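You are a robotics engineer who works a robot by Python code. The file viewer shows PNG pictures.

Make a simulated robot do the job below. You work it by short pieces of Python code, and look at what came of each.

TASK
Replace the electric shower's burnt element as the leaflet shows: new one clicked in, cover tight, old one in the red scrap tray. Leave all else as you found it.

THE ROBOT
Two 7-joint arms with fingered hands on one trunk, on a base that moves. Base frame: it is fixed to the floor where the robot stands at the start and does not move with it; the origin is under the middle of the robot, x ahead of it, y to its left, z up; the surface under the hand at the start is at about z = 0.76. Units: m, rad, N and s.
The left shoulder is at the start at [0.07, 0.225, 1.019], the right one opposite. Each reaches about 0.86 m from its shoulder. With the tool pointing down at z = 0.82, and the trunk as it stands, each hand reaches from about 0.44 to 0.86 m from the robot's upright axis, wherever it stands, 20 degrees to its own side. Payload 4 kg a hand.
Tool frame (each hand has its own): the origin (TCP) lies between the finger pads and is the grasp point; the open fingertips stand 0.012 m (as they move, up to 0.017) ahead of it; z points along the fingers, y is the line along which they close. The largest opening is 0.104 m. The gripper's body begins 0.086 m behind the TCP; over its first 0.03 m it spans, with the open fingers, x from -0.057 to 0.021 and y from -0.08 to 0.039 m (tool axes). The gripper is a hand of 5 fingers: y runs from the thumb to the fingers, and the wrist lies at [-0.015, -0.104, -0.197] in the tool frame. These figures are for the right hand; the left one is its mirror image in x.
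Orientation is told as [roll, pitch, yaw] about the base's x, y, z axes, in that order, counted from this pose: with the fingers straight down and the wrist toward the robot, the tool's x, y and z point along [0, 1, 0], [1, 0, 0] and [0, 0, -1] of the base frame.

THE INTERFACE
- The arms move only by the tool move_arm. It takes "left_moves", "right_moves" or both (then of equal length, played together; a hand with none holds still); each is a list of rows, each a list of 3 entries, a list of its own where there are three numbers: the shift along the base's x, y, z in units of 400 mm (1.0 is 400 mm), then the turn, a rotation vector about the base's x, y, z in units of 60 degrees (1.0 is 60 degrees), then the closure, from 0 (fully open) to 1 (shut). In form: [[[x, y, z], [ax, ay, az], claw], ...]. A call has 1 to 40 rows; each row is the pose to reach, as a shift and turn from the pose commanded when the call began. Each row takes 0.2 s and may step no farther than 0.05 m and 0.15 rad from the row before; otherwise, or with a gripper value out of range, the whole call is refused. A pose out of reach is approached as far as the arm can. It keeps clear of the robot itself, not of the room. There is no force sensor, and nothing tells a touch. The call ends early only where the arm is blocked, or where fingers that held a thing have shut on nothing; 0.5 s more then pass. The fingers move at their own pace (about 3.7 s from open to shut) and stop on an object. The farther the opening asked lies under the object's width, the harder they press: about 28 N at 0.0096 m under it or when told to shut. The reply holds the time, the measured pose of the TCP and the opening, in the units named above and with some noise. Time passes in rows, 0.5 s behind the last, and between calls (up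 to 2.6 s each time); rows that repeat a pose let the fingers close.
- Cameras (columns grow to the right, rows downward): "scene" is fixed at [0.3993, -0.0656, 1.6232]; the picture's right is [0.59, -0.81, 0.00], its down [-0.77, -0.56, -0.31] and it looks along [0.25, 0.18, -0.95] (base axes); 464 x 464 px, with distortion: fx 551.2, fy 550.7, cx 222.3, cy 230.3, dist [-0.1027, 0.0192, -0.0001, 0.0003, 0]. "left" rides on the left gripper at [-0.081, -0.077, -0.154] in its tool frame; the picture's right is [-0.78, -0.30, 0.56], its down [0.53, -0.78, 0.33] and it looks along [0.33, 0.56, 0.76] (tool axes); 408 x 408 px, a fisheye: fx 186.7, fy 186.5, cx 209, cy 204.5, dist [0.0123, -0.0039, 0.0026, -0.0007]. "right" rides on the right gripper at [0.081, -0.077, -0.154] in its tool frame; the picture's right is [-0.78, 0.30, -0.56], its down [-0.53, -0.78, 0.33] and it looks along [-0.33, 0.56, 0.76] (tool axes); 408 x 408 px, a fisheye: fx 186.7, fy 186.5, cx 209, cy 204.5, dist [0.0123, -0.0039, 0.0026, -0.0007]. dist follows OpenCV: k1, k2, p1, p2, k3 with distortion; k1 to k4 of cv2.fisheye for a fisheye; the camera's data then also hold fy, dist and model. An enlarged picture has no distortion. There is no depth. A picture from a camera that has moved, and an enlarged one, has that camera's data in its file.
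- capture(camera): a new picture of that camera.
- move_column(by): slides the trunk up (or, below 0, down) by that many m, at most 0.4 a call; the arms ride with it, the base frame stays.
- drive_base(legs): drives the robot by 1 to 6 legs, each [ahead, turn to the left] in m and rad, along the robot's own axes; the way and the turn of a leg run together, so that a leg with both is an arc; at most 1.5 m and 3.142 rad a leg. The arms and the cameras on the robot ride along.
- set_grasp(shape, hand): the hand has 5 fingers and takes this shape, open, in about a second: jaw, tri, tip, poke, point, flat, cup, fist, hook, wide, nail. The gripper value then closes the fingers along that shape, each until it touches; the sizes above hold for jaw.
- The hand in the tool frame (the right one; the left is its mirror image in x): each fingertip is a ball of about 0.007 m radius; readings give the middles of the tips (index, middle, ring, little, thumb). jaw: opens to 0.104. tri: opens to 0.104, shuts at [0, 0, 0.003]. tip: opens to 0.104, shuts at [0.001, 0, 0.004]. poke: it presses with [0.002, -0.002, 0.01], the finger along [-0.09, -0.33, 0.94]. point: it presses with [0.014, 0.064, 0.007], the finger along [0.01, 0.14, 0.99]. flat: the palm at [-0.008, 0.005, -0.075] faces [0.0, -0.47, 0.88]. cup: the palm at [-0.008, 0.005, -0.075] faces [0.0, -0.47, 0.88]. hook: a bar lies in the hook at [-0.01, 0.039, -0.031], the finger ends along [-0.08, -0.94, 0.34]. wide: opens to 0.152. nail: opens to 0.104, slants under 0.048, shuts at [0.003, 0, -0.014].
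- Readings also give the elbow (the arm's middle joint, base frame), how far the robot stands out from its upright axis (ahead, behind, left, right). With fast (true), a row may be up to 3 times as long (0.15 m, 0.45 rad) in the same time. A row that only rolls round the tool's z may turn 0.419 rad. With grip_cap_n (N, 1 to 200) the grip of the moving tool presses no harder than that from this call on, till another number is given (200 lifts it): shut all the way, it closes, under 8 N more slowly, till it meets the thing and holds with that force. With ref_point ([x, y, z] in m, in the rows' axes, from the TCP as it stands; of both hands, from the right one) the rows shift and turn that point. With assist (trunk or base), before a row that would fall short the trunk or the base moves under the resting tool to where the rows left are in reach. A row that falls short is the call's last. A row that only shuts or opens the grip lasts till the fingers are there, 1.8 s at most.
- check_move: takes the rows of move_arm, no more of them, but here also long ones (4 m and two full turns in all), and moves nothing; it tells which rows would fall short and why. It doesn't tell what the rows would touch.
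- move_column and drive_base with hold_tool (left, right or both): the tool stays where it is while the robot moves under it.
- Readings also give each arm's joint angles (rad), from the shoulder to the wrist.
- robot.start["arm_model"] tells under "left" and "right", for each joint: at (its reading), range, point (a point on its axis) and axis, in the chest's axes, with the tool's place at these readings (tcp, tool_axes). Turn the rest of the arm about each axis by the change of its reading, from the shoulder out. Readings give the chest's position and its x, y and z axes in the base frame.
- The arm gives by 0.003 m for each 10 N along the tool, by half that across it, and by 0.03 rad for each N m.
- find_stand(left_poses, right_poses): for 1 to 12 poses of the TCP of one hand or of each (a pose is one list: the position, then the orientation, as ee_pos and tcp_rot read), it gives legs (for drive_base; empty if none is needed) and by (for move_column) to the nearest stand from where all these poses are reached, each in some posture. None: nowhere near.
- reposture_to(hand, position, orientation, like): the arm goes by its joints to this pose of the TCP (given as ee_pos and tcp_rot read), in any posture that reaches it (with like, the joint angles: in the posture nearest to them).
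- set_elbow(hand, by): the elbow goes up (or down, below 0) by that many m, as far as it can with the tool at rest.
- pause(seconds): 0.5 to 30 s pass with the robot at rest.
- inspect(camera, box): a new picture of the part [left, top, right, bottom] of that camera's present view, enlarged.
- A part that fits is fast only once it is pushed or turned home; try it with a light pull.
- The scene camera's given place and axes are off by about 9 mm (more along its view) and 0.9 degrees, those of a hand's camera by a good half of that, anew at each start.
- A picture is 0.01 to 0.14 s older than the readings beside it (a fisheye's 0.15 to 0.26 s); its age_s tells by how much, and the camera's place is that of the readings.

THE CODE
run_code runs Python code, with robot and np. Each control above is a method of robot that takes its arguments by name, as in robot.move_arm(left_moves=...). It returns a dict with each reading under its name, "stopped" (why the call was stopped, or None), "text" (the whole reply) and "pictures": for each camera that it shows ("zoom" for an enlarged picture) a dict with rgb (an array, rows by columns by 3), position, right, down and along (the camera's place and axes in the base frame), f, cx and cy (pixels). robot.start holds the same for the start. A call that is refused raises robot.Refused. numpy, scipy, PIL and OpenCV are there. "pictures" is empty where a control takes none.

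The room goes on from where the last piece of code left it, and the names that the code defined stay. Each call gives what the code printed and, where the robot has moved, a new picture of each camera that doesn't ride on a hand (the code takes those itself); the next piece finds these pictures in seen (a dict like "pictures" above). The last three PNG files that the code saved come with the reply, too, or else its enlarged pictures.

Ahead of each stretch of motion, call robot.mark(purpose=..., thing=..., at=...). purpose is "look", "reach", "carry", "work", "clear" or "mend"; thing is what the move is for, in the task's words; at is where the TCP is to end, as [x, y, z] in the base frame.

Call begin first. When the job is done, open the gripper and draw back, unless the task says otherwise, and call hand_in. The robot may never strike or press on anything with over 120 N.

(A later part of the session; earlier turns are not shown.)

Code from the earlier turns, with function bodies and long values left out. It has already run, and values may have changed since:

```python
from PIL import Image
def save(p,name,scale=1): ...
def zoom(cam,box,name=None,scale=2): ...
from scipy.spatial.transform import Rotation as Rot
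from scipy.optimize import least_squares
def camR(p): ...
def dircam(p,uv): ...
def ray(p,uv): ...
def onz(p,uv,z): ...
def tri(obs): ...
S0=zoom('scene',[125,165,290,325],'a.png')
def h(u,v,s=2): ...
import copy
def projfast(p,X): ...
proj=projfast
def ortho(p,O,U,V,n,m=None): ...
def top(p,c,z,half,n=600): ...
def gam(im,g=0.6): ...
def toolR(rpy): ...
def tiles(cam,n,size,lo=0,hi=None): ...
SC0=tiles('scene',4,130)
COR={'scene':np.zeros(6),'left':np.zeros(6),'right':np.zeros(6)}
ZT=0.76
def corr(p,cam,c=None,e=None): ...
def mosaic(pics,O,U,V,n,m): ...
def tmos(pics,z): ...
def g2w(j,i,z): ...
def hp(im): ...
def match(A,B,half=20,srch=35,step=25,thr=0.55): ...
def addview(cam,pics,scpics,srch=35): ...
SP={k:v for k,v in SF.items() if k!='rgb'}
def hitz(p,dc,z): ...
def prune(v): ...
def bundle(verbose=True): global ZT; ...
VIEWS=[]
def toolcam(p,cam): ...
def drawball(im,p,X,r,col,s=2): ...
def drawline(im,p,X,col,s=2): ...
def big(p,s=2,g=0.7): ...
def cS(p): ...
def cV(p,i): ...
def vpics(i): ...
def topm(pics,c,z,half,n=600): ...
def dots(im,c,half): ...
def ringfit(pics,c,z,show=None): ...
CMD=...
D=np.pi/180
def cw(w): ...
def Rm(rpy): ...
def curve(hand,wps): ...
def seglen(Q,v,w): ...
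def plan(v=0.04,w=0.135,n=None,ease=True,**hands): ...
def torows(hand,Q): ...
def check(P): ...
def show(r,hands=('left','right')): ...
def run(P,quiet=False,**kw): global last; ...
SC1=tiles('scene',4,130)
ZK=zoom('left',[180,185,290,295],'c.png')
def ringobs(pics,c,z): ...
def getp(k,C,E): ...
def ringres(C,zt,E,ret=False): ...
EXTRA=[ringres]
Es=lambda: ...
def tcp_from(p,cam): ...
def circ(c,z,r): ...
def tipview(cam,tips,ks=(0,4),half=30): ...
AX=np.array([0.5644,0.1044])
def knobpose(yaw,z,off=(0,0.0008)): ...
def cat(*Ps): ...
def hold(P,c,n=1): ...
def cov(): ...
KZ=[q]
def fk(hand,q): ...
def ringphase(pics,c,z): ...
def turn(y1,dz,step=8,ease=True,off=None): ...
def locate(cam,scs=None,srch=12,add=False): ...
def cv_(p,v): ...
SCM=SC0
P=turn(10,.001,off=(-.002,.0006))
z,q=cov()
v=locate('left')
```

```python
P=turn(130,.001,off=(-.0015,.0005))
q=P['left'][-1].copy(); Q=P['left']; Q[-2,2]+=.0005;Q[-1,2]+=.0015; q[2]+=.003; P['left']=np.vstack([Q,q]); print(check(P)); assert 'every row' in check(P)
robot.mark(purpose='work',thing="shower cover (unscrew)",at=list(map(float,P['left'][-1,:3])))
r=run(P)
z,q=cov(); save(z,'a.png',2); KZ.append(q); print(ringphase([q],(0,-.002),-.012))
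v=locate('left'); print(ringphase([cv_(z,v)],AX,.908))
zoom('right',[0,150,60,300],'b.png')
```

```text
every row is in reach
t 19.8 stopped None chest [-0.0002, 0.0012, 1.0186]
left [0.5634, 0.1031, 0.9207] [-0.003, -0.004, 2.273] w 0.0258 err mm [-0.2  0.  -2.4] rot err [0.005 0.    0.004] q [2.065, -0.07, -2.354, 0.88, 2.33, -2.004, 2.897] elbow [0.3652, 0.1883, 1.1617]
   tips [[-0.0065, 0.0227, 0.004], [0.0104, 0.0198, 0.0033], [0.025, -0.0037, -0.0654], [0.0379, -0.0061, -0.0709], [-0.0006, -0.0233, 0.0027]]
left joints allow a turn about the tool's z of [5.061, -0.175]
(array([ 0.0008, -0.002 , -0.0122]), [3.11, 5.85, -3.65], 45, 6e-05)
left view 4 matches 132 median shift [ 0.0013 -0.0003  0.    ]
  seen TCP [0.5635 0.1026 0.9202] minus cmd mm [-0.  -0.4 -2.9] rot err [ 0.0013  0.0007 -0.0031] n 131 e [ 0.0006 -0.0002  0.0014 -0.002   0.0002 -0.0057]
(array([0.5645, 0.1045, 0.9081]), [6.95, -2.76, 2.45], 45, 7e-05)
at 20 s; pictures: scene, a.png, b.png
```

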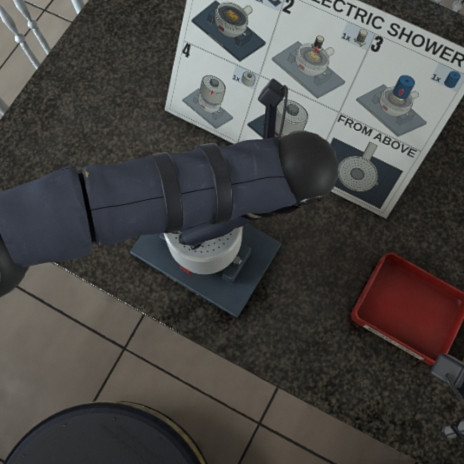

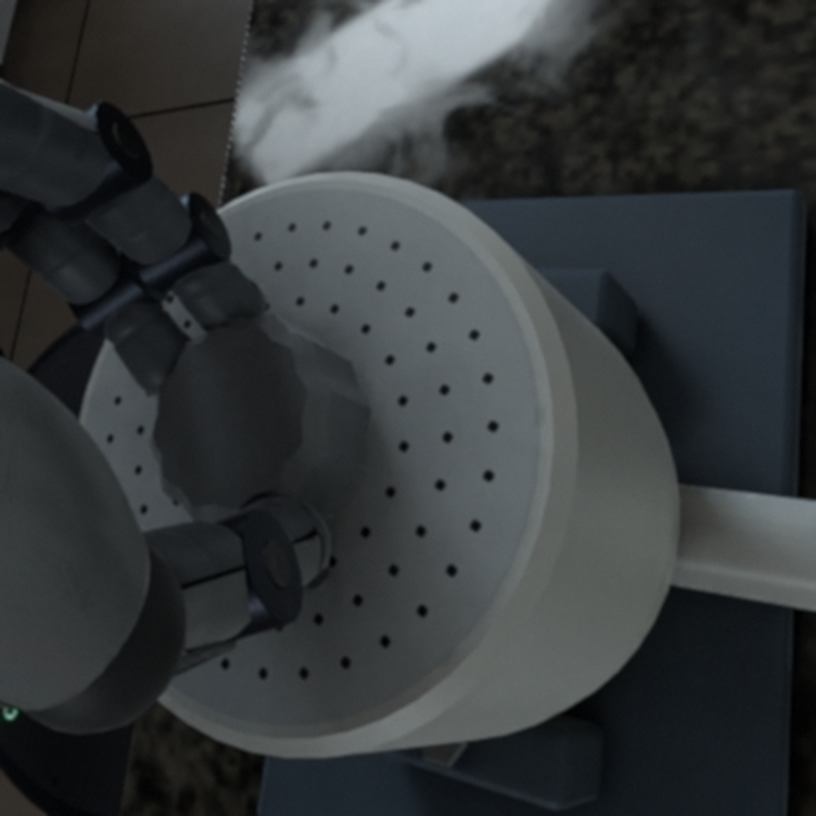

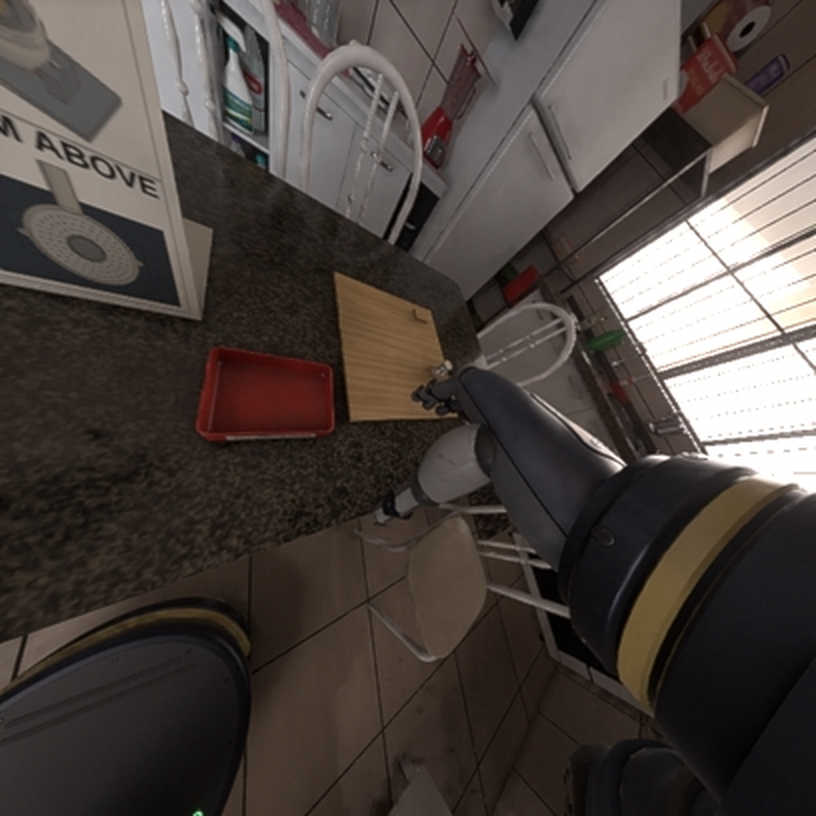

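```python
s=CMD['left']; q0=np.r_[s['p'][:2],.922,s['rpy'],cw(.054)]
P=turn(-140,.9201-s['p'][2],step=20,off=(-.0005,.0008)); Q=P['left']; Q[:,6]=cw(.054); Q[:-2,2]=.923
P={'left':np.vstack([q0,Q])}; P=hold(P,1.0,1); print(len(P['left']),check(P)); assert 'every row' in check(P)
robot.mark(purpose='work',thing="shower cover (regrip for the next unscrewing stroke)",at=list(map(float,P['left'][-1,:3])))
r=run(P)
z,q=cov(); save(z,'a.png',2); KZ.append(q); print(ringphase([q],(0,-.002),-.012))
v=locate('left'); print(ringphase([cv_(z,v)],AX,.908))
```

```text
18 every row is in reach
Traceback (most recent call last):
  File "code22", line 6, in <module>
    r=run(P)
  File "code12", line 51, in run
    r=robot.move_arm(**{h_+'_moves':torows(h_,Q) for h_,Q in P.items()},**kw); last=r
Refused: row 16 steps farther than a row can; nothing moved
at 20 s; pictures: scene
```

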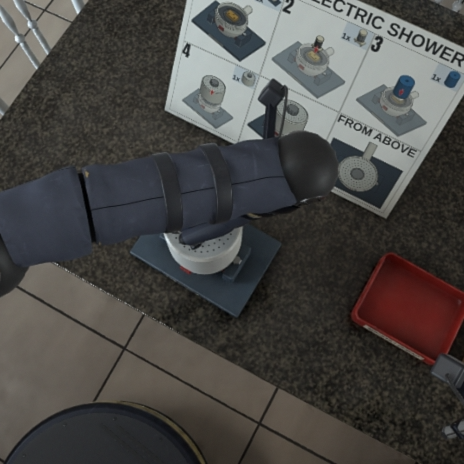

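```python
s=CMD['left']; q0=np.r_[s['p'],s['rpy'],cw(.054)]
P=turn(-140,.9201-s['p'][2],step=15,off=(-.0005,.0008)); Q=P['left']; Q[:,6]=cw(.054); Q[:-1,2]=s['p'][2]
P={'left':np.vstack([q0,Q])}; P=hold(P,1.0,1); print(len(P['left']),check(P)); assert 'every row' in check(P)
robot.mark(purpose='work',thing="shower cover (regrip for the next unscrewing stroke)",at=list(map(float,P['left'][-1,:3])))
r=run(P)
z,q=cov(); save(z,'a.png',2); KZ.append(q); print(ringphase([q],(0,-.002),-.012))
v=locate('left'); print(ringphase([cv_(z,v)],AX,.908))
```

```text
22 every row is in reach
t 26.9 stopped None chest [-0.0006, 0.0009, 1.0186]
left [0.5648, 0.1052, 0.9194] [0.002, -0.001, -2.439] w 0.0266 err mm [-0.5  0.7 -0.7] rot err [-0.002 -0.001  0.004] q [1.745, 0.319, -1.59, 0.885, 2.32, -1.854, -1.733] elbow [0.3857, 0.3097, 1.0745]
   tips [[-0.0088, 0.0213, 0.0041], [0.0085, 0.0207, 0.0039], [0.0252, -0.007, -0.0599], [0.0357, -0.0067, -0.066], [0.0001, -0.0242, 0.003]]
left joints allow a turn about the tool's z of [0.349, -4.887]
(array([ 0.0001, -0.0008, -0.0122]), [2.75, -1.4, -4.03], 46, 8e-05)
left view 4 matches 98 median shift [ 0.0021 -0.0004  0.    ]
  seen TCP [0.5651 0.104  0.9199] minus cmd mm [-0.2 -0.5 -0.2] rot err [-0.0027 -0.0014 -0.0014] n 94 e [ 0.0017 -0.      0.0001 -0.0005 -0.001  -0.0052]
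(array([0.5645, 0.1046, 0.9079]), [6.67, -3.05, 2.12], 46, 7e-05)
at 27 s; pictures: scene, a.png
```

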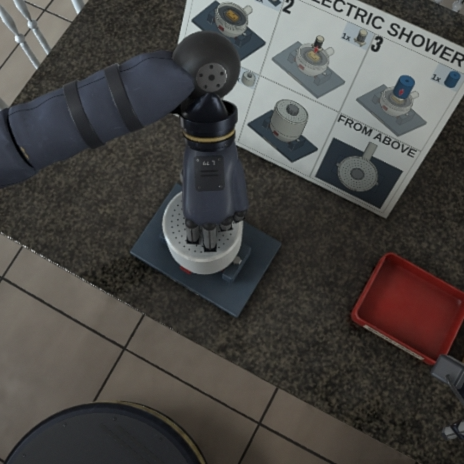

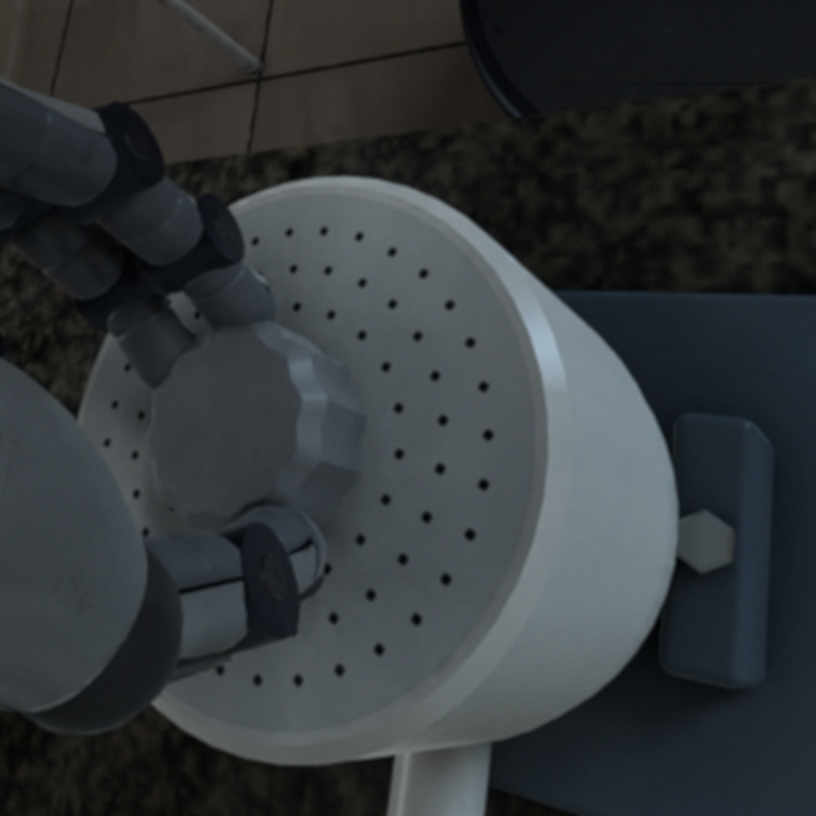

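```python
V4=v
robot.mark(purpose='work',thing="shower cover (unscrew)",at=[*map(float,AX),0.925])
for y1,dz in ((-50,.0038),(40,.00075),(130,.00075)):
    P=turn(y1,dz,off=(-.0012,.0004)); assert 'every row' in check(P)
    r=run(P)
    z,q=cov(); save(z,'a.png',2); KZ.append(q); print(ringphase([q],(0,-.002),-.012))
    v=locate('left'); X=ringphase([cv_(z,v)],AX,.909); exp=.9053+.003*(289+y1+140)/360; print(X,'on thread would be',exp)
    if r['stopped'] or X[0][2]>exp+.0012 or r['left_width']<.02: break
```

```text
t 30.1 stopped None chest [0.0003, -0.0009, 1.0177]
left [0.5652, 0.1052, 0.9202] [-0.005, 0.001, -0.875] w 0.0238 err mm [ 0.1 -0.3 -3.7] rot err [-0.002  0.004 -0.002] q [2.039, 0.721, -1.906, 1.703, 1.883, -0.867, 0.052] elbow [0.303, 0.427, 1.1318]
   tips [[-0.0088, 0.0213, 0.0041], [0.0083, 0.0194, 0.0044], [0.0266, -0.0049, -0.0657], [0.0368, -0.0053, -0.071], [0.0001, -0.0242, 0.003]]
left joints allow a turn about the tool's z of [1.92, -3.316]
(array([-0.    , -0.0009, -0.0127]), [1.95, -2.21, -4.8], 45, 6e-05)
left view 4 matches 177 median shift [0.0028 0.0007 0.    ]
  seen TCP [0.5651 0.1052 0.9213] minus cmd mm [ 0.1 -0.2 -2.6] rot err [-0.0002 -0.0014 -0.0156] n 177 e [ 0.0001  0.001   0.0007  0.0026 -0.0015 -0.0147]
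(array([0.5643, 0.1047, 0.9087]), [5.05, 2.29, 0.5], 47, 8e-05) on thread would be 0.9084583333333334
t 33.2 stopped None chest [0.0016, 0.001, 1.0178]
left [0.5652, 0.1055, 0.9225] [-0.001, 0.002, 0.697] w 0.024 err mm [ 1.9  0.4 -2.2] rot err [-0.002  0.001 -0.001] q [2.29, 0.279, -2.182, 1.707, 1.611, -1.386, 1.953] elbow [0.3213, 0.3022, 1.2205]
   tips [[-0.0081, 0.0214, 0.0037], [0.0097, 0.0199, 0.0039], [0.025, -0.0039, -0.0651], [0.0368, -0.0053, -0.071], [0.0001, -0.0242, 0.003]]
left joints allow a turn about the tool's z of [3.491, -1.745]
(array([-0.0001, -0.0006, -0.0126]), [3.75, -0.47, -3.06], 47, 6e-05)
left view 4 matches 48 median shift [-0.0039 -0.0043  0.    ]
  seen TCP [0.5647 0.1045 0.9222] minus cmd mm [ 1.4 -0.5 -2.4] rot err [ 0.0016  0.0044 -0.048 ] n 48 e [-0.0037 -0.0003  0.      0.004   0.0059 -0.0467]
(array([0.5649, 0.104 , 0.9096]), [4.9, -4.83, 0.35], 46, 6e-05) on thread would be 0.9092083333333333
t 36.3 stopped None chest [0.0015, 0.0008, 1.0189]
left [0.5643, 0.1045, 0.923] [0.005, 0.001, 2.272] w 0.0241 err mm [ 0.6  1.2 -2.4] rot err [-0.004  0.003  0.003] q [2.073, -0.075, -2.37, 0.871, 2.344, -2.007, 2.88] elbow [0.364, 0.1859, 1.1656]
   tips [[-0.0081, 0.0214, 0.0037], [0.0094, 0.0214, 0.0042], [0.025, -0.0039, -0.0651], [0.0368, -0.0053, -0.071], [0.0015, -0.0245, 0.003]]
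left joints allow a turn about the tool's z of [5.061, -0.175]
(array([ 0.0002,  0.    , -0.0129]), [1.74, -2.38, -4.96], 45, 7e-05)
left view 4 matches 134 median shift [ 0.0011 -0.002   0.    ]
  seen TCP [0.5646 0.1044 0.9228] minus cmd mm [ 0.8  1.1 -2.6] rot err [-0.0025  0.0051 -0.012 ] n 130 e [ 0.0002 -0.0019  0.0002 -0.0007  0.0033 -0.0115]
(array([0.5645, 0.1045, 0.9102]), [5.04, 2.26, 0.55], 45, 6e-05) on thread would be 0.9099583333333333
at 36 s; pictures: scene, a.png
```

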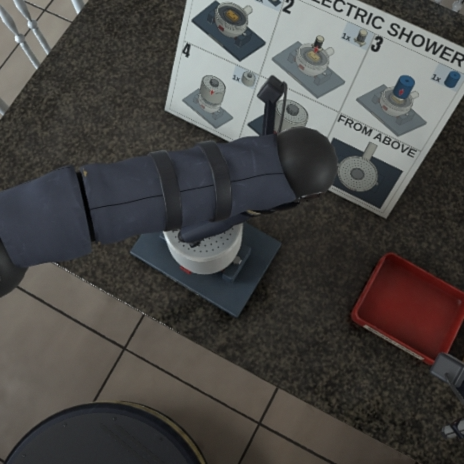

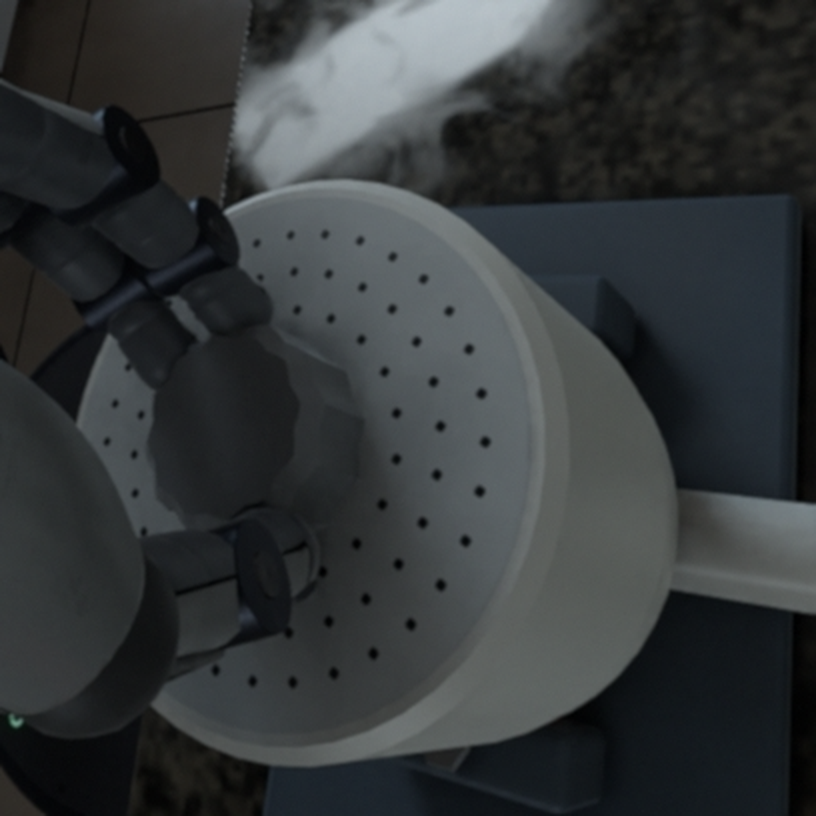

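```python
def regrip(y1,z1,off=(-.0005,.0006)):
    s=CMD['left']; q0=np.r_[s['p'],s['rpy'],cw(.054)]
    P=turn(y1,z1-s['p'][2],step=15,off=off); Q=P['left']; Q[:,6]=cw(.054); Q[:-1,2]=s['p'][2]
    return hold({'left':np.vstack([q0,Q])},1.0,1)
P=regrip(-140,.9222); assert 'every row' in check(P)
robot.mark(purpose='work',thing="shower cover (regrip for the next unscrewing stroke)",at=list(map(float,P['left'][-1,:3])))
r=run(P)
z,q=cov(); KZ.append(q); a=ringphase([q],(0,-.001),-.012); print(a)
V5=v=locate('left'); print(ringphase([cv_(z,v)],AX,.910))
assert r['left_width']>.02 and abs(a[0][2]+.012)<.002
robot.mark(purpose='work',thing="shower cover (unscrew)",at=[*map(float,AX),0.927])
P=turn(40,.0045,off=(-.0008,.0002)); assert 'every row' in check(P)
r=run(P)
z,q=cov(); save(z,'a.png',2); KZ.append(q); print(ringphase([q],(0,-.001),-.012))
v=locate('left',SC0,20); X=ringphase([cv_(z,v)],AX,.912); exp=.9055+.003*(558+180)/360; print(X,'on thread would be',exp)
```

```text
t 43.4 stopped None chest [0.0, 0.0006, 1.0186]
left [0.5657, 0.1033, 0.9231] [0.001, 0.002, -2.441] w 0.0285 err mm [ 0.5 -1.1  0.9] rot err [ 0.001 -0.002  0.002] q [1.742, 0.316, -1.573, 0.88, 2.306, -1.866, -1.728] elbow [0.3865, 0.3128, 1.0746]
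   tips [[-0.0103, 0.0221, 0.0045], [0.0083, 0.0207, 0.0042], [0.0256, -0.0069, -0.0605], [0.0364, -0.0077, -0.0661], [-0.0002, -0.0231, 0.0029]]
left joints allow a turn about the tool's z of [0.349, -4.887]
(array([ 0.0009, -0.0009, -0.0122]), [1.87, 4.62, -4.89], 45, 7e-05)
left view 4 matches 98 median shift [ 0.0013 -0.0009  0.    ]
  seen TCP [0.5657 0.1044 0.9223] minus cmd mm [0.5 0.  0.1] rot err [ 0.001  -0.0027 -0.0035] n 95 e [ 0.0016 -0.0006  0.0004 -0.0002  0.0008 -0.0054]
(array([0.5644, 0.1045, 0.91  ]), [5.63, 2.84, 1.11], 45, 7e-05)
t 48.9 stopped None chest [-0.0004, 0.0005, 1.0189]
left [0.5633, 0.103, 0.9274] [0.002, -0.003, 0.699] w 0.0246 err mm [-0.4 -1.9  0.7] rot err [ 0.003 -0.001  0.001] q [2.302, 0.272, -2.192, 1.702, 1.627, -1.381, 1.948] elbow [0.3153, 0.2998, 1.2232]
   tips [[-0.0084, 0.022, 0.0038], [0.0083, 0.0207, 0.0042], [0.0256, -0.0043, -0.0665], [0.0366, -0.005, -0.0706], [0.0027, -0.0235, 0.0027]]
left joints allow a turn about the tool's z of [3.491, -1.745]
(array([ 0.0005, -0.0003, -0.0134]), [-1.49, 1.24, 2.98], 47, 0.00014)
left view 4 matches 99 median shift [-0.0005 -0.0016  0.    ]
  seen TCP [0.5636 0.1051 0.9263] minus cmd mm [-0.2  0.2 -0.4] rot err [ 0.0011  0.0005 -0.0041] n 94 e [ 0.0004 -0.0003 -0.0014 -0.0017  0.0025 -0.0053]
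(array([0.5641, 0.1052, 0.913 ]), [2.26, -0.54, -2.26], 47, 0.00013) on thread would be 0.91165
at 49 s; pictures: scene, a.png
```

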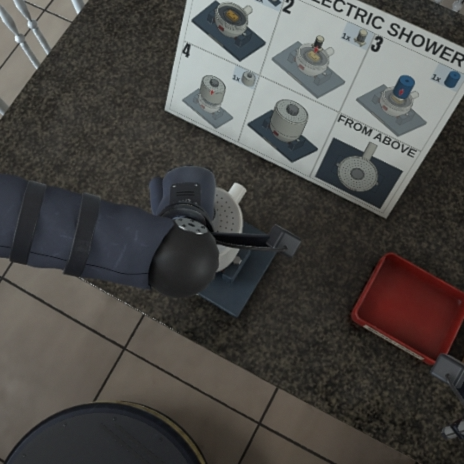

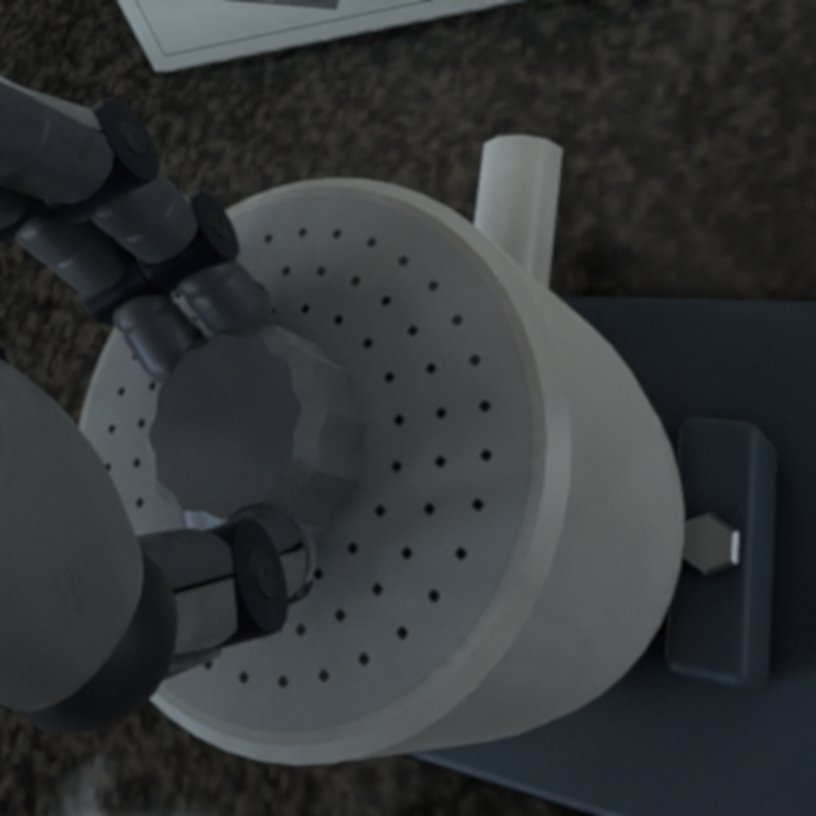

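```python
from scipy.ndimage import map_coordinates, gaussian_filter
def edges(p,X,rng=5,sig=0.8):
    "X: polyline in 3D; returns found edge pixels, normals, strength"
    uv=proj(p,X); t=np.gradient(uv,axis=0); t/=np.linalg.norm(t,axis=1)[:,None]; nn=np.c_[t[:,1],-t[:,0]]
    im=np.asarray(p['rgb']).astype(float); s=np.arange(-rng,rng+.01,.2); G=0
    for ch in range(3):
        g=gaussian_filter(im[...,ch],sig); pr=0
        for a in (-1.5,0,1.5):
            S=uv[:,None]+s[None,:,None]*nn[:,None]+a*t[:,None]
            pr=pr+map_coordinates(g,[S[...,1],S[...,0]],order=3,mode='nearest')/3
        G=G+(np.gradient(pr,axis=1)/.2)**2
    G=np.sqrt(G/3); k=G.argmax(1); st=G.max(1)*((k>0)&(k<len(s)-1))*((uv>rng).all(1)&(uv<im.shape[0]-rng).all(1))
    return uv+s[k][:,None]*nn,nn,st
def fitmodel(items,x0,sx,rngs=(6,3,2),thr=1.5):
    "items: list of (picture, fn(x)->list of 3D polylines)"
    x=np.array(x0,float); x0=x.copy()
    for rng in rngs:
        obs=[[edges(p,X,rng) for X in fn(x)] for p,fn in items]
        def res(y):
            out=[(((proj(p,X)-e)*nn).sum(1))[st>thr] for (p,fn),ob in zip(items,obs) for X,(e,nn,st) in zip(fn(y),ob)]
            return np.r_[np.concatenate(out),0.5*(y-x0)/sx]
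        s=least_squares(res,x,x_scale=np.array(sx),loss='cauchy',f_scale=0.6); x=s.x
    return x,round(float(np.median(np.abs(s.fun))),2),len(s.fun)
def arc(c,z,r,a0,a1,n=30): t=np.linspace(a0,a1,n)*D; return np.c_[c[0]+r*np.cos(t),c[1]+r*np.sin(t),np.full(n,z)]
def azi(p,c): return np.arctan2(p['position'][1]-c[1],p['position'][0]-c[0])/D
def overlay(p,lines,name=None,g=.7):
    im=big(p,g=g)
    for X in lines: drawline(im,p,X,(255,40,40))
    if name: Image.fromarray(im).save(name)
    return im
def sides(p,c,r,z0,z1,which=(-1,1),n=15):
    a=azi(p,c)*D; b=np.arccos(r/np.linalg.norm(p['position'][:2]-np.array(c[:2])))
    return [np.c_[np.full(n,c[0]+r*np.cos(a+s*b)),np.full(n,c[1]+r*np.sin(a+s*b)),np.linspace(z0,z1,n)] for s in which]
X0=ringres(COR,ZT,Es(),True)[:3]; pk=cV(ZK,2); ps=cS(S0)
def cm(p):
    a=azi(p,X0); return lambda x:[arc(X0,X0[2]-x[1],x[0],a-55,a+55),arc(X0,X0[2]-.003,x[0],a+80,a+120)]+sides(p,X0,x[0],X0[2]-.01,X0[2]-.07)
x,e,n=fitmodel([(pk,cm(pk)),(ps,cm(ps))],[.0545,.075],[.005,.01]); print(x,e,n); COV_R,COV_H=x
overlay(pk,cm(pk)(x),'b.png')
FREE=copy.deepcopy(CMD['left'])
P=plan(v=.012,left=[(CMD['left']['p']+[0,0,.085],None,None)]); print(len(P['left']),check(P)); assert 'every row' in check(P)
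robot.mark(purpose='carry',thing="shower cover",at=[0.57,0.31,0.853])
r=run(P)
z,q=cov(); save(z,'a.png',2); KZ.append(q); print(ringphase([q],(0,-.001),-.013))
save(robot.capture(camera='left')['pictures']['left'],'c.png',2)
```

```text
[0.0546 0.0749] 0.4 180
10 every row is in reach
t 51.4 stopped None chest [-0.0002, 0.0006, 1.0184]
left [0.5644, 0.1045, 1.0103] [0.0, 0.0, 0.698] w 0.0253 err mm [ 0.7 -0.4 -1.4] rot err [ 0.  0. -0.] q [2.405, 0.279, -2.117, 1.578, 1.735, -1.496, 1.773] elbow [0.2945, 0.3016, 1.2509]
   tips [[-0.0084, 0.022, 0.0038], [0.0083, 0.0207, 0.0042], [0.0256, -0.0043, -0.0665], [0.0366, -0.005, -0.0706], [-0.0002, -0.0236, 0.003]]
left joints allow a turn about the tool's z of [3.142, -1.222]
(array([ 0.0004, -0.0014, -0.0133]), [2.01, 4.82, -4.71], 48, 0.00019)
at 51 s; pictures: scene, b.png, a.png, c.png
```

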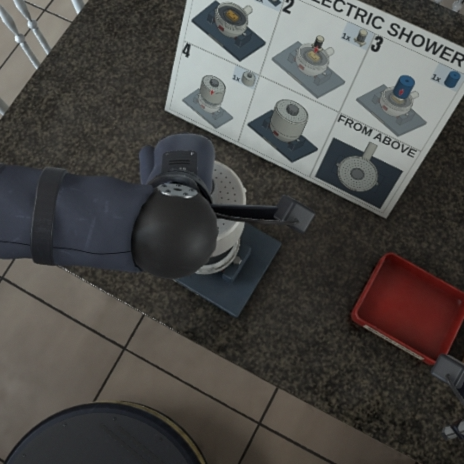

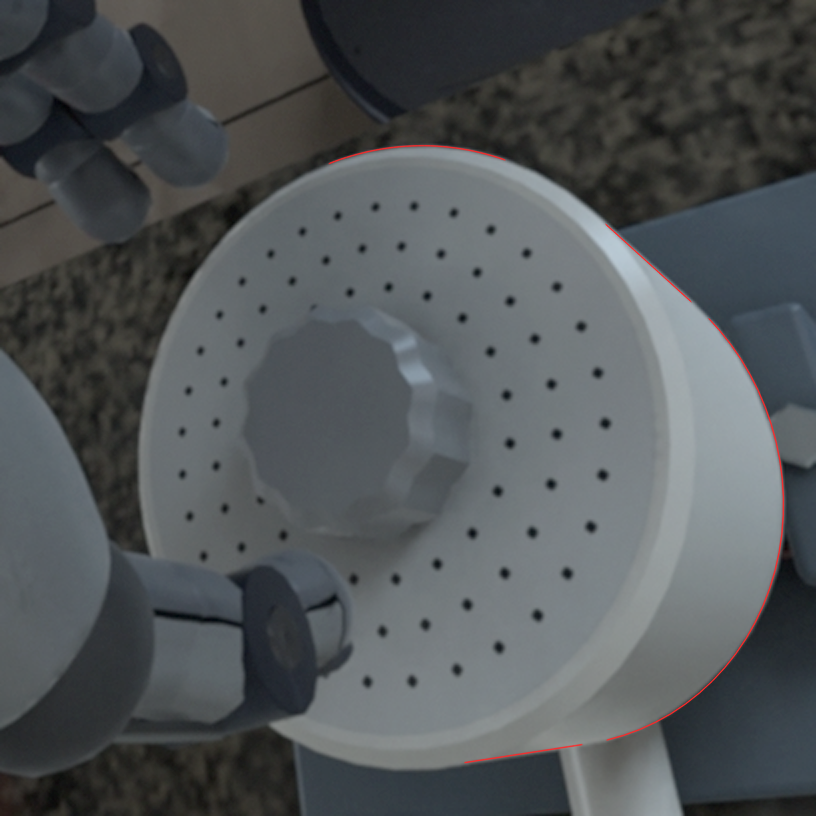

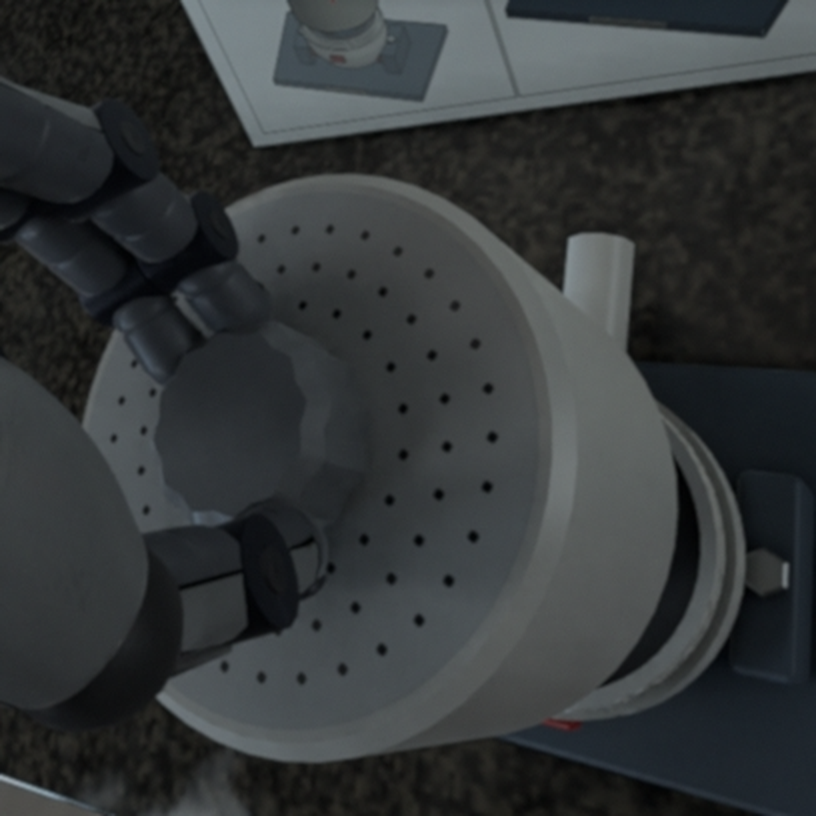

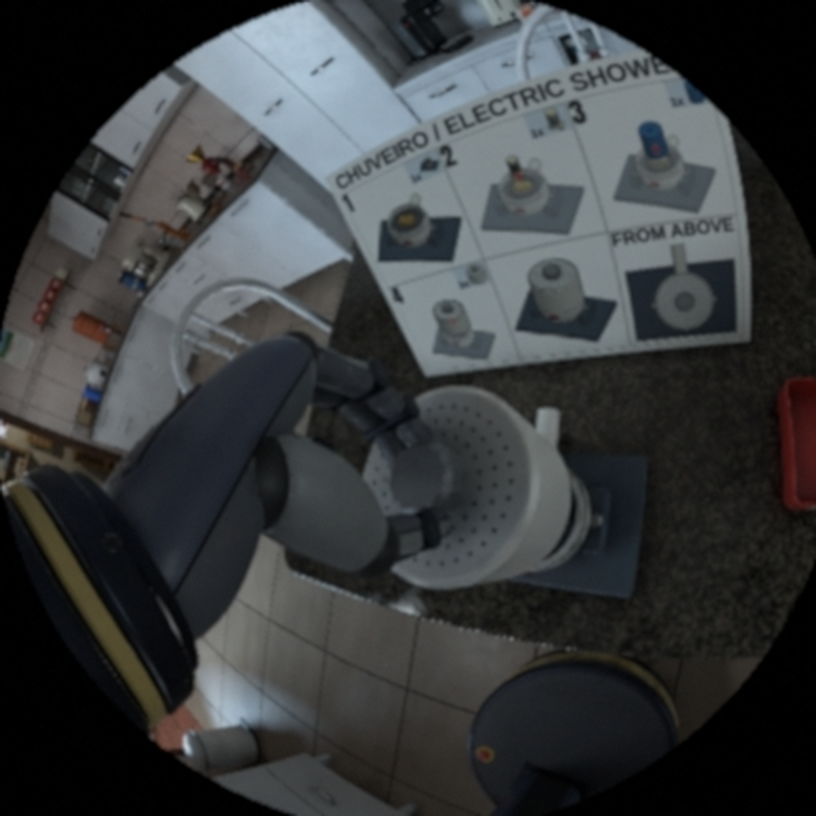

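```python
def soft(P,k=2):
    "split the last row into finer ones, for a gentle landing"
    out={}
    for h_,Q in P.items():
        a,b=Q[-2],Q[-1]; out[h_]=np.vstack([Q[:-1]]+[a+(b-a)*u for u in ([.75,1] if k==2 else [.6,.9,1])])
    return out
CV=np.array([0.575,0.315])
P=soft(plan(v=.03,left=[([0.568,0.20,1.012],22,None),([CV[0],0.30,0.95],0,None),([*CV,0.89],-5,None),([*CV,0.8524],-5,None)])); print(len(P['left']),check(P)); assert 'every row' in check(P)
robot.mark(purpose='carry',thing="shower cover",at=[*map(float,CV),0.8524])
r=run(P)
z,q=cov(); KZ.append(q); print(ringphase([q],(0,-.001),-.013))
V6=v=locate('left',SC1); print(ringphase([cv_(z,v)],CV,.84))
save(v['pics'][0],'a.png',2)
S2=zoom('scene',[160,185,255,285],'b.png')
uv=proj(cv_(v['pics'][0],v),[*AX,.86])[0]; L2=zoom('left',[uv[0]-45,uv[1]-45,uv[0]+45,uv[1]+45],'c.png')
```

```text
14 every row is in reach
t 54.5 stopped None chest [0.0009, -0.0005, 1.0189]
left [0.5743, 0.3151, 0.8529] [-0.001, 0.002, -0.083] w 0.0248 err mm [-0.7  0.1  0.5] rot err [-0.001  0.002  0.004] q [2.096, 1.101, -2.14, 1.841, 1.344, -0.908, 0.75] elbow [0.2176, 0.5113, 1.0932]
   tips [[-0.0084, 0.0221, 0.0041], [0.0103, 0.0205, 0.0049], [0.0256, -0.0043, -0.0665], [0.0366, -0.005, -0.0706], [0.0004, -0.023, 0.0029]]
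left joints allow a turn about the tool's z of [2.967, -2.793]
(array([ 0.0009, -0.0008, -0.0131]), [2.68, 5.44, -4.1], 47, 0.00011)
left view 4 matches 64 median shift [-0.0022 -0.0012  0.    ]
  seen TCP [0.5743 0.3136 0.855 ] minus cmd mm [-0.7 -1.4  2.6] rot err [ 0.001   0.0019 -0.0021] n 63 e [-0.0017 -0.0014  0.0022  0.002   0.0016 -0.0041]
(array([0.5751, 0.3127, 0.8418]), [-2.45, 0.28, 1.99], 46, 0.00011)
Traceback (most recent call last):
  File "code27", line 16, in <module>
    uv=proj(cv_(v['pics'][0],v),[*AX,.86])[0]; L2=zoom('left',[uv[0]-45,uv[1]-45,uv[0]+45,uv[1]+45],'c.png')
                                                  ~~~~^^^^^^^^^^^^^^^^^^^^^^^^^^^^^^^^^^^^^^^^^^^^^^^^^^^^^^
  File "code2", line 2, in zoom
    r=robot.inspect(camera=cam,box=[int(b) for b in box]); p=r['pictures']['zoom']
Refused: 422 is not a number from 0 to 408
at 55 s; pictures: scene, a.png, b.png
```

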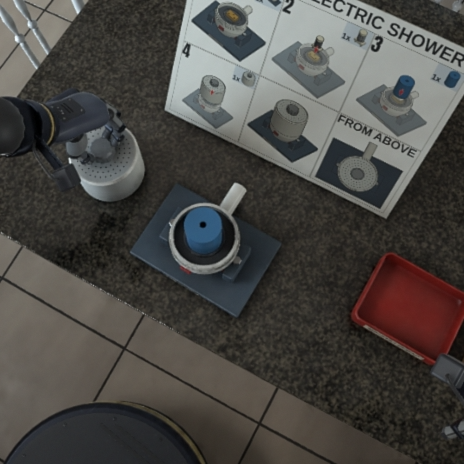

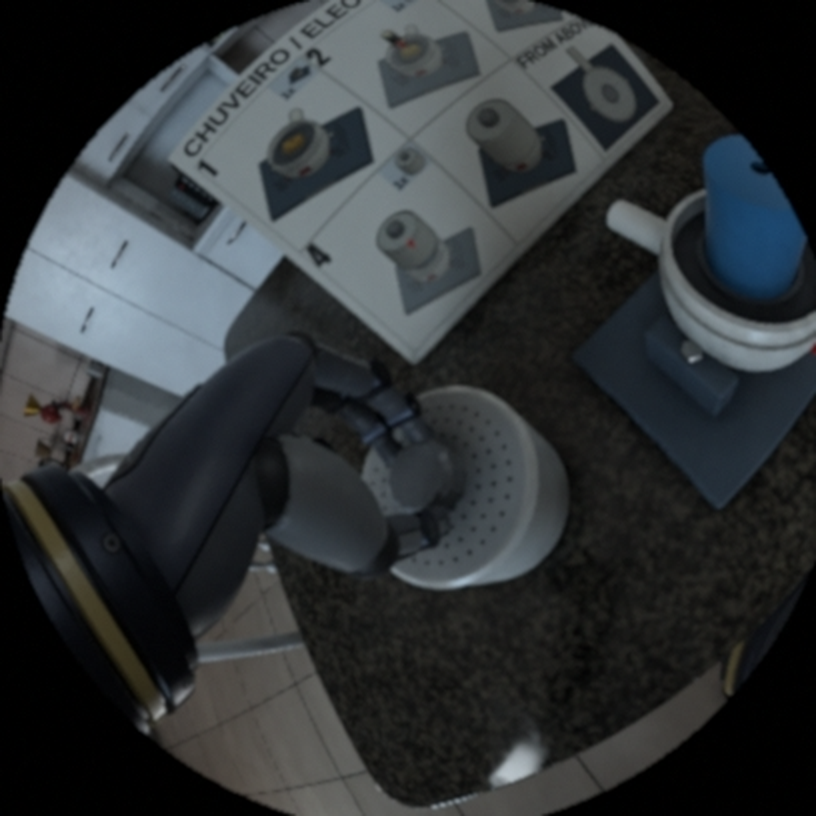

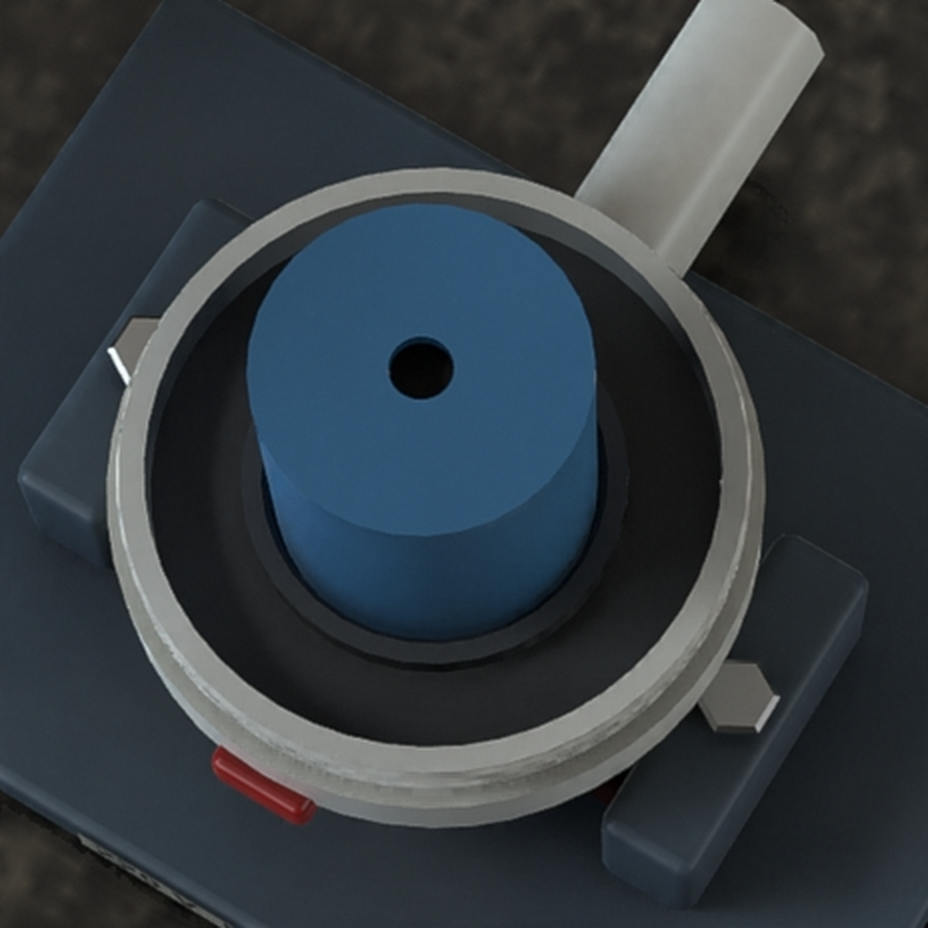

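```python
def zoom(cam,box,name=None,scale=2):
    W=464 if cam=='scene' else 408
    r=robot.inspect(camera=cam,box=[int(np.clip(b,0,W)) for b in box]); p=r['pictures']['zoom']
    if name: save(p,name,scale)
    return p
def zoomat(cam,X,half,name=None):
    F=robot.capture(camera=cam)['pictures'][cam]; uv=proj(corr(F,cam),X)[0]
    return zoom(cam,[uv[0]-half,uv[1]-half,uv[0]+half,uv[1]+half],name)
SIG0=np.array([.0007,.0007,.0007,.002,.002,.002])
def bundle(verbose=True):
    global ZT
    cams=['scene','left','right']; SG=np.array([v.get('sig',SIG0) for v in VIEWS])
    def unpack(x): return {c:x[6*i:6*i+6] for i,c in enumerate(cams)},x[18],x[19:].reshape(-1,6)
    def res(x,parts=False):
        C,zt,E=unpack(x); out=[]
        sp=corr(SP,'scene',C['scene'])
        for v,e in zip(VIEWS,E):
            p=corr(v['p'],v['cam'],C[v['cam']],e)
            out.append(((hitz(p,v['dh'],zt)-hitz(sp,v['ds'],zt))[:,:2]/0.0005).ravel())
        if parts: return out
        out+= [C['scene']/[.007,.007,.012,.015,.015,.015],C['left']/[.004,.004,.006,.007,.007,.007],C['right']/[.004,.004,.006,.007,.007,.007],[(zt-.76)/.005],(E/SG).ravel()]
        for f in EXTRA: out.append(np.ravel(f(C,zt,E)))
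        return np.concatenate(out)
    x0=np.r_[np.concatenate([COR[c] for c in cams]),ZT,np.concatenate([v['e'] for v in VIEWS])]
    s=least_squares(res,x0,x_scale=0.003)
    C,ZT,E=unpack(s.x); COR.update({c:C[c].copy() for c in cams})
    for v,e in zip(VIEWS,E): v['e']=e.copy()
    sd=np.sqrt(np.diag(np.linalg.inv(s.jac.T@s.jac)))
    if verbose:
        for i,c in enumerate(cams): print(c,COR[c],'+-',sd[6*i:6*i+6])
        print('ZT',ZT,sd[18],'rms mm',[round(float(np.sqrt(np.mean(r**2))*.5),2) for r in res(s.x,True)]); print(E)
VIEWS[2]['sig']=np.array([.001,.001,.0007,.002,.002,.01]); VIEWS[3]['sig']=np.array([.001,.0015,.0007,.002,.002,.003])
VIEWS+= [V4,V5,V6]; bundle(); X0=ringres(COR,ZT,Es(),True); print(X0)
print(ringphase([cv_(z,V6)],CV,.84))
L2=zoomat('left',[*AX,.85],45)
pl=cv_(L2,V6); ps=cS(S2)
print(tri([(ps,h(421,368)),(cv_(V6['pics'][0],V6),h(763,165))]))
def cupm(p):
    a=azi(p,AX)
    return lambda x:[arc(x[:2],x[2],x[3],0,350,60),arc(x[:2],x[2],.0045,a-60,a+60,8)]+sides(p,x[:2],x[3],x[2]-.005,x[2]-.04)
x,e,n=fitmodel([(pl,cupm(pl)),(ps,cupm(ps))],[*X0[:2],.895,.0255],[.005,.005,.01,.005],rngs=(10,5,3,2)); print('cup',x,e,n); CUP=x
def rimm(p):
    a=azi(p,AX)
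    return lambda x:[arc(x[:2],x[2],x[3],a-130,a+130,60),arc(x[:2],x[2],x[4],a+110,a+150,10),arc(x[:2],x[2],x[4],a-150,a-110,10)]
x2,e,n=fitmodel([(pl,rimm(pl)),(ps,rimm(ps))],[*X0[:2],.843,.0455,.0495],[.005,.005,.01,.005,.005],rngs=(5,3,2)); print('rim',x2,e,n); RIM=x2
overlay(pl,cupm(pl)(CUP)+rimm(pl)(RIM),'a.png');overlay(ps,cupm(ps)(CUP)+rimm(ps)(RIM),'b.png')
```

```text
scene [-0.0044 -0.005   0.0037 -0.0189 -0.0127 -0.027 ] +- [0.0012 0.0012 0.004  0.0008 0.0013 0.0033]
left [-0.0006  0.0007  0.0046  0.0016 -0.0014 -0.0007] +- [0.0016 0.001  0.0021 0.0021 0.0015 0.0027]
right [ 0.0025 -0.0005  0.0062  0.004  -0.0016  0.0037] +- [0.002  0.0014 0.0022 0.0024 0.002  0.0029]
ZT 0.7629312985192462 0.0030085856659268087 rms mm [0.2, 0.16, 0.19, 0.16, 0.15, 0.15, 0.21]
[[ 0.0007  0.0005 -0.0008  0.0001 -0.001   0.0013]
 [ 0.0001  0.0004 -0.0005 -0.0006  0.0007  0.    ]
 [-0.0012  0.0006 -0.      0.001   0.0003  0.0078]
 [-0.0005 -0.0019  0.0004  0.0004 -0.0013 -0.0001]
 [ 0.0004  0.0002 -0.0004 -0.0001 -0.0005 -0.0008]
 [ 0.0003 -0.0004 -0.      0.0002  0.0011 -0.001 ]
 [-0.0008 -0.0006  0.0012  0.0015  0.0011  0.0002]]
[0.5646 0.1048 0.9047 1.0006]
(array([0.5745, 0.3139, 0.8418]), [-2.43, 0.32, 2.02], 46, 0.00011)
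(array([0.5639, 0.1041, 0.8976]), [0.0002, 0.0002])
code26:33: RuntimeWarning: invalid value encountered in arccos
  a=azi(p,c)*D; b=np.arccos(r/np.linalg.norm(p['position'][:2]-np.array(c[:2])))
cup [0.5645 0.1047 0.8958 0.026 ] 0.2 175
rim [0.5645 0.1047 0.8448 0.0458 0.0501] 0.19 151
at 55 s; pictures: a.png, b.png
```

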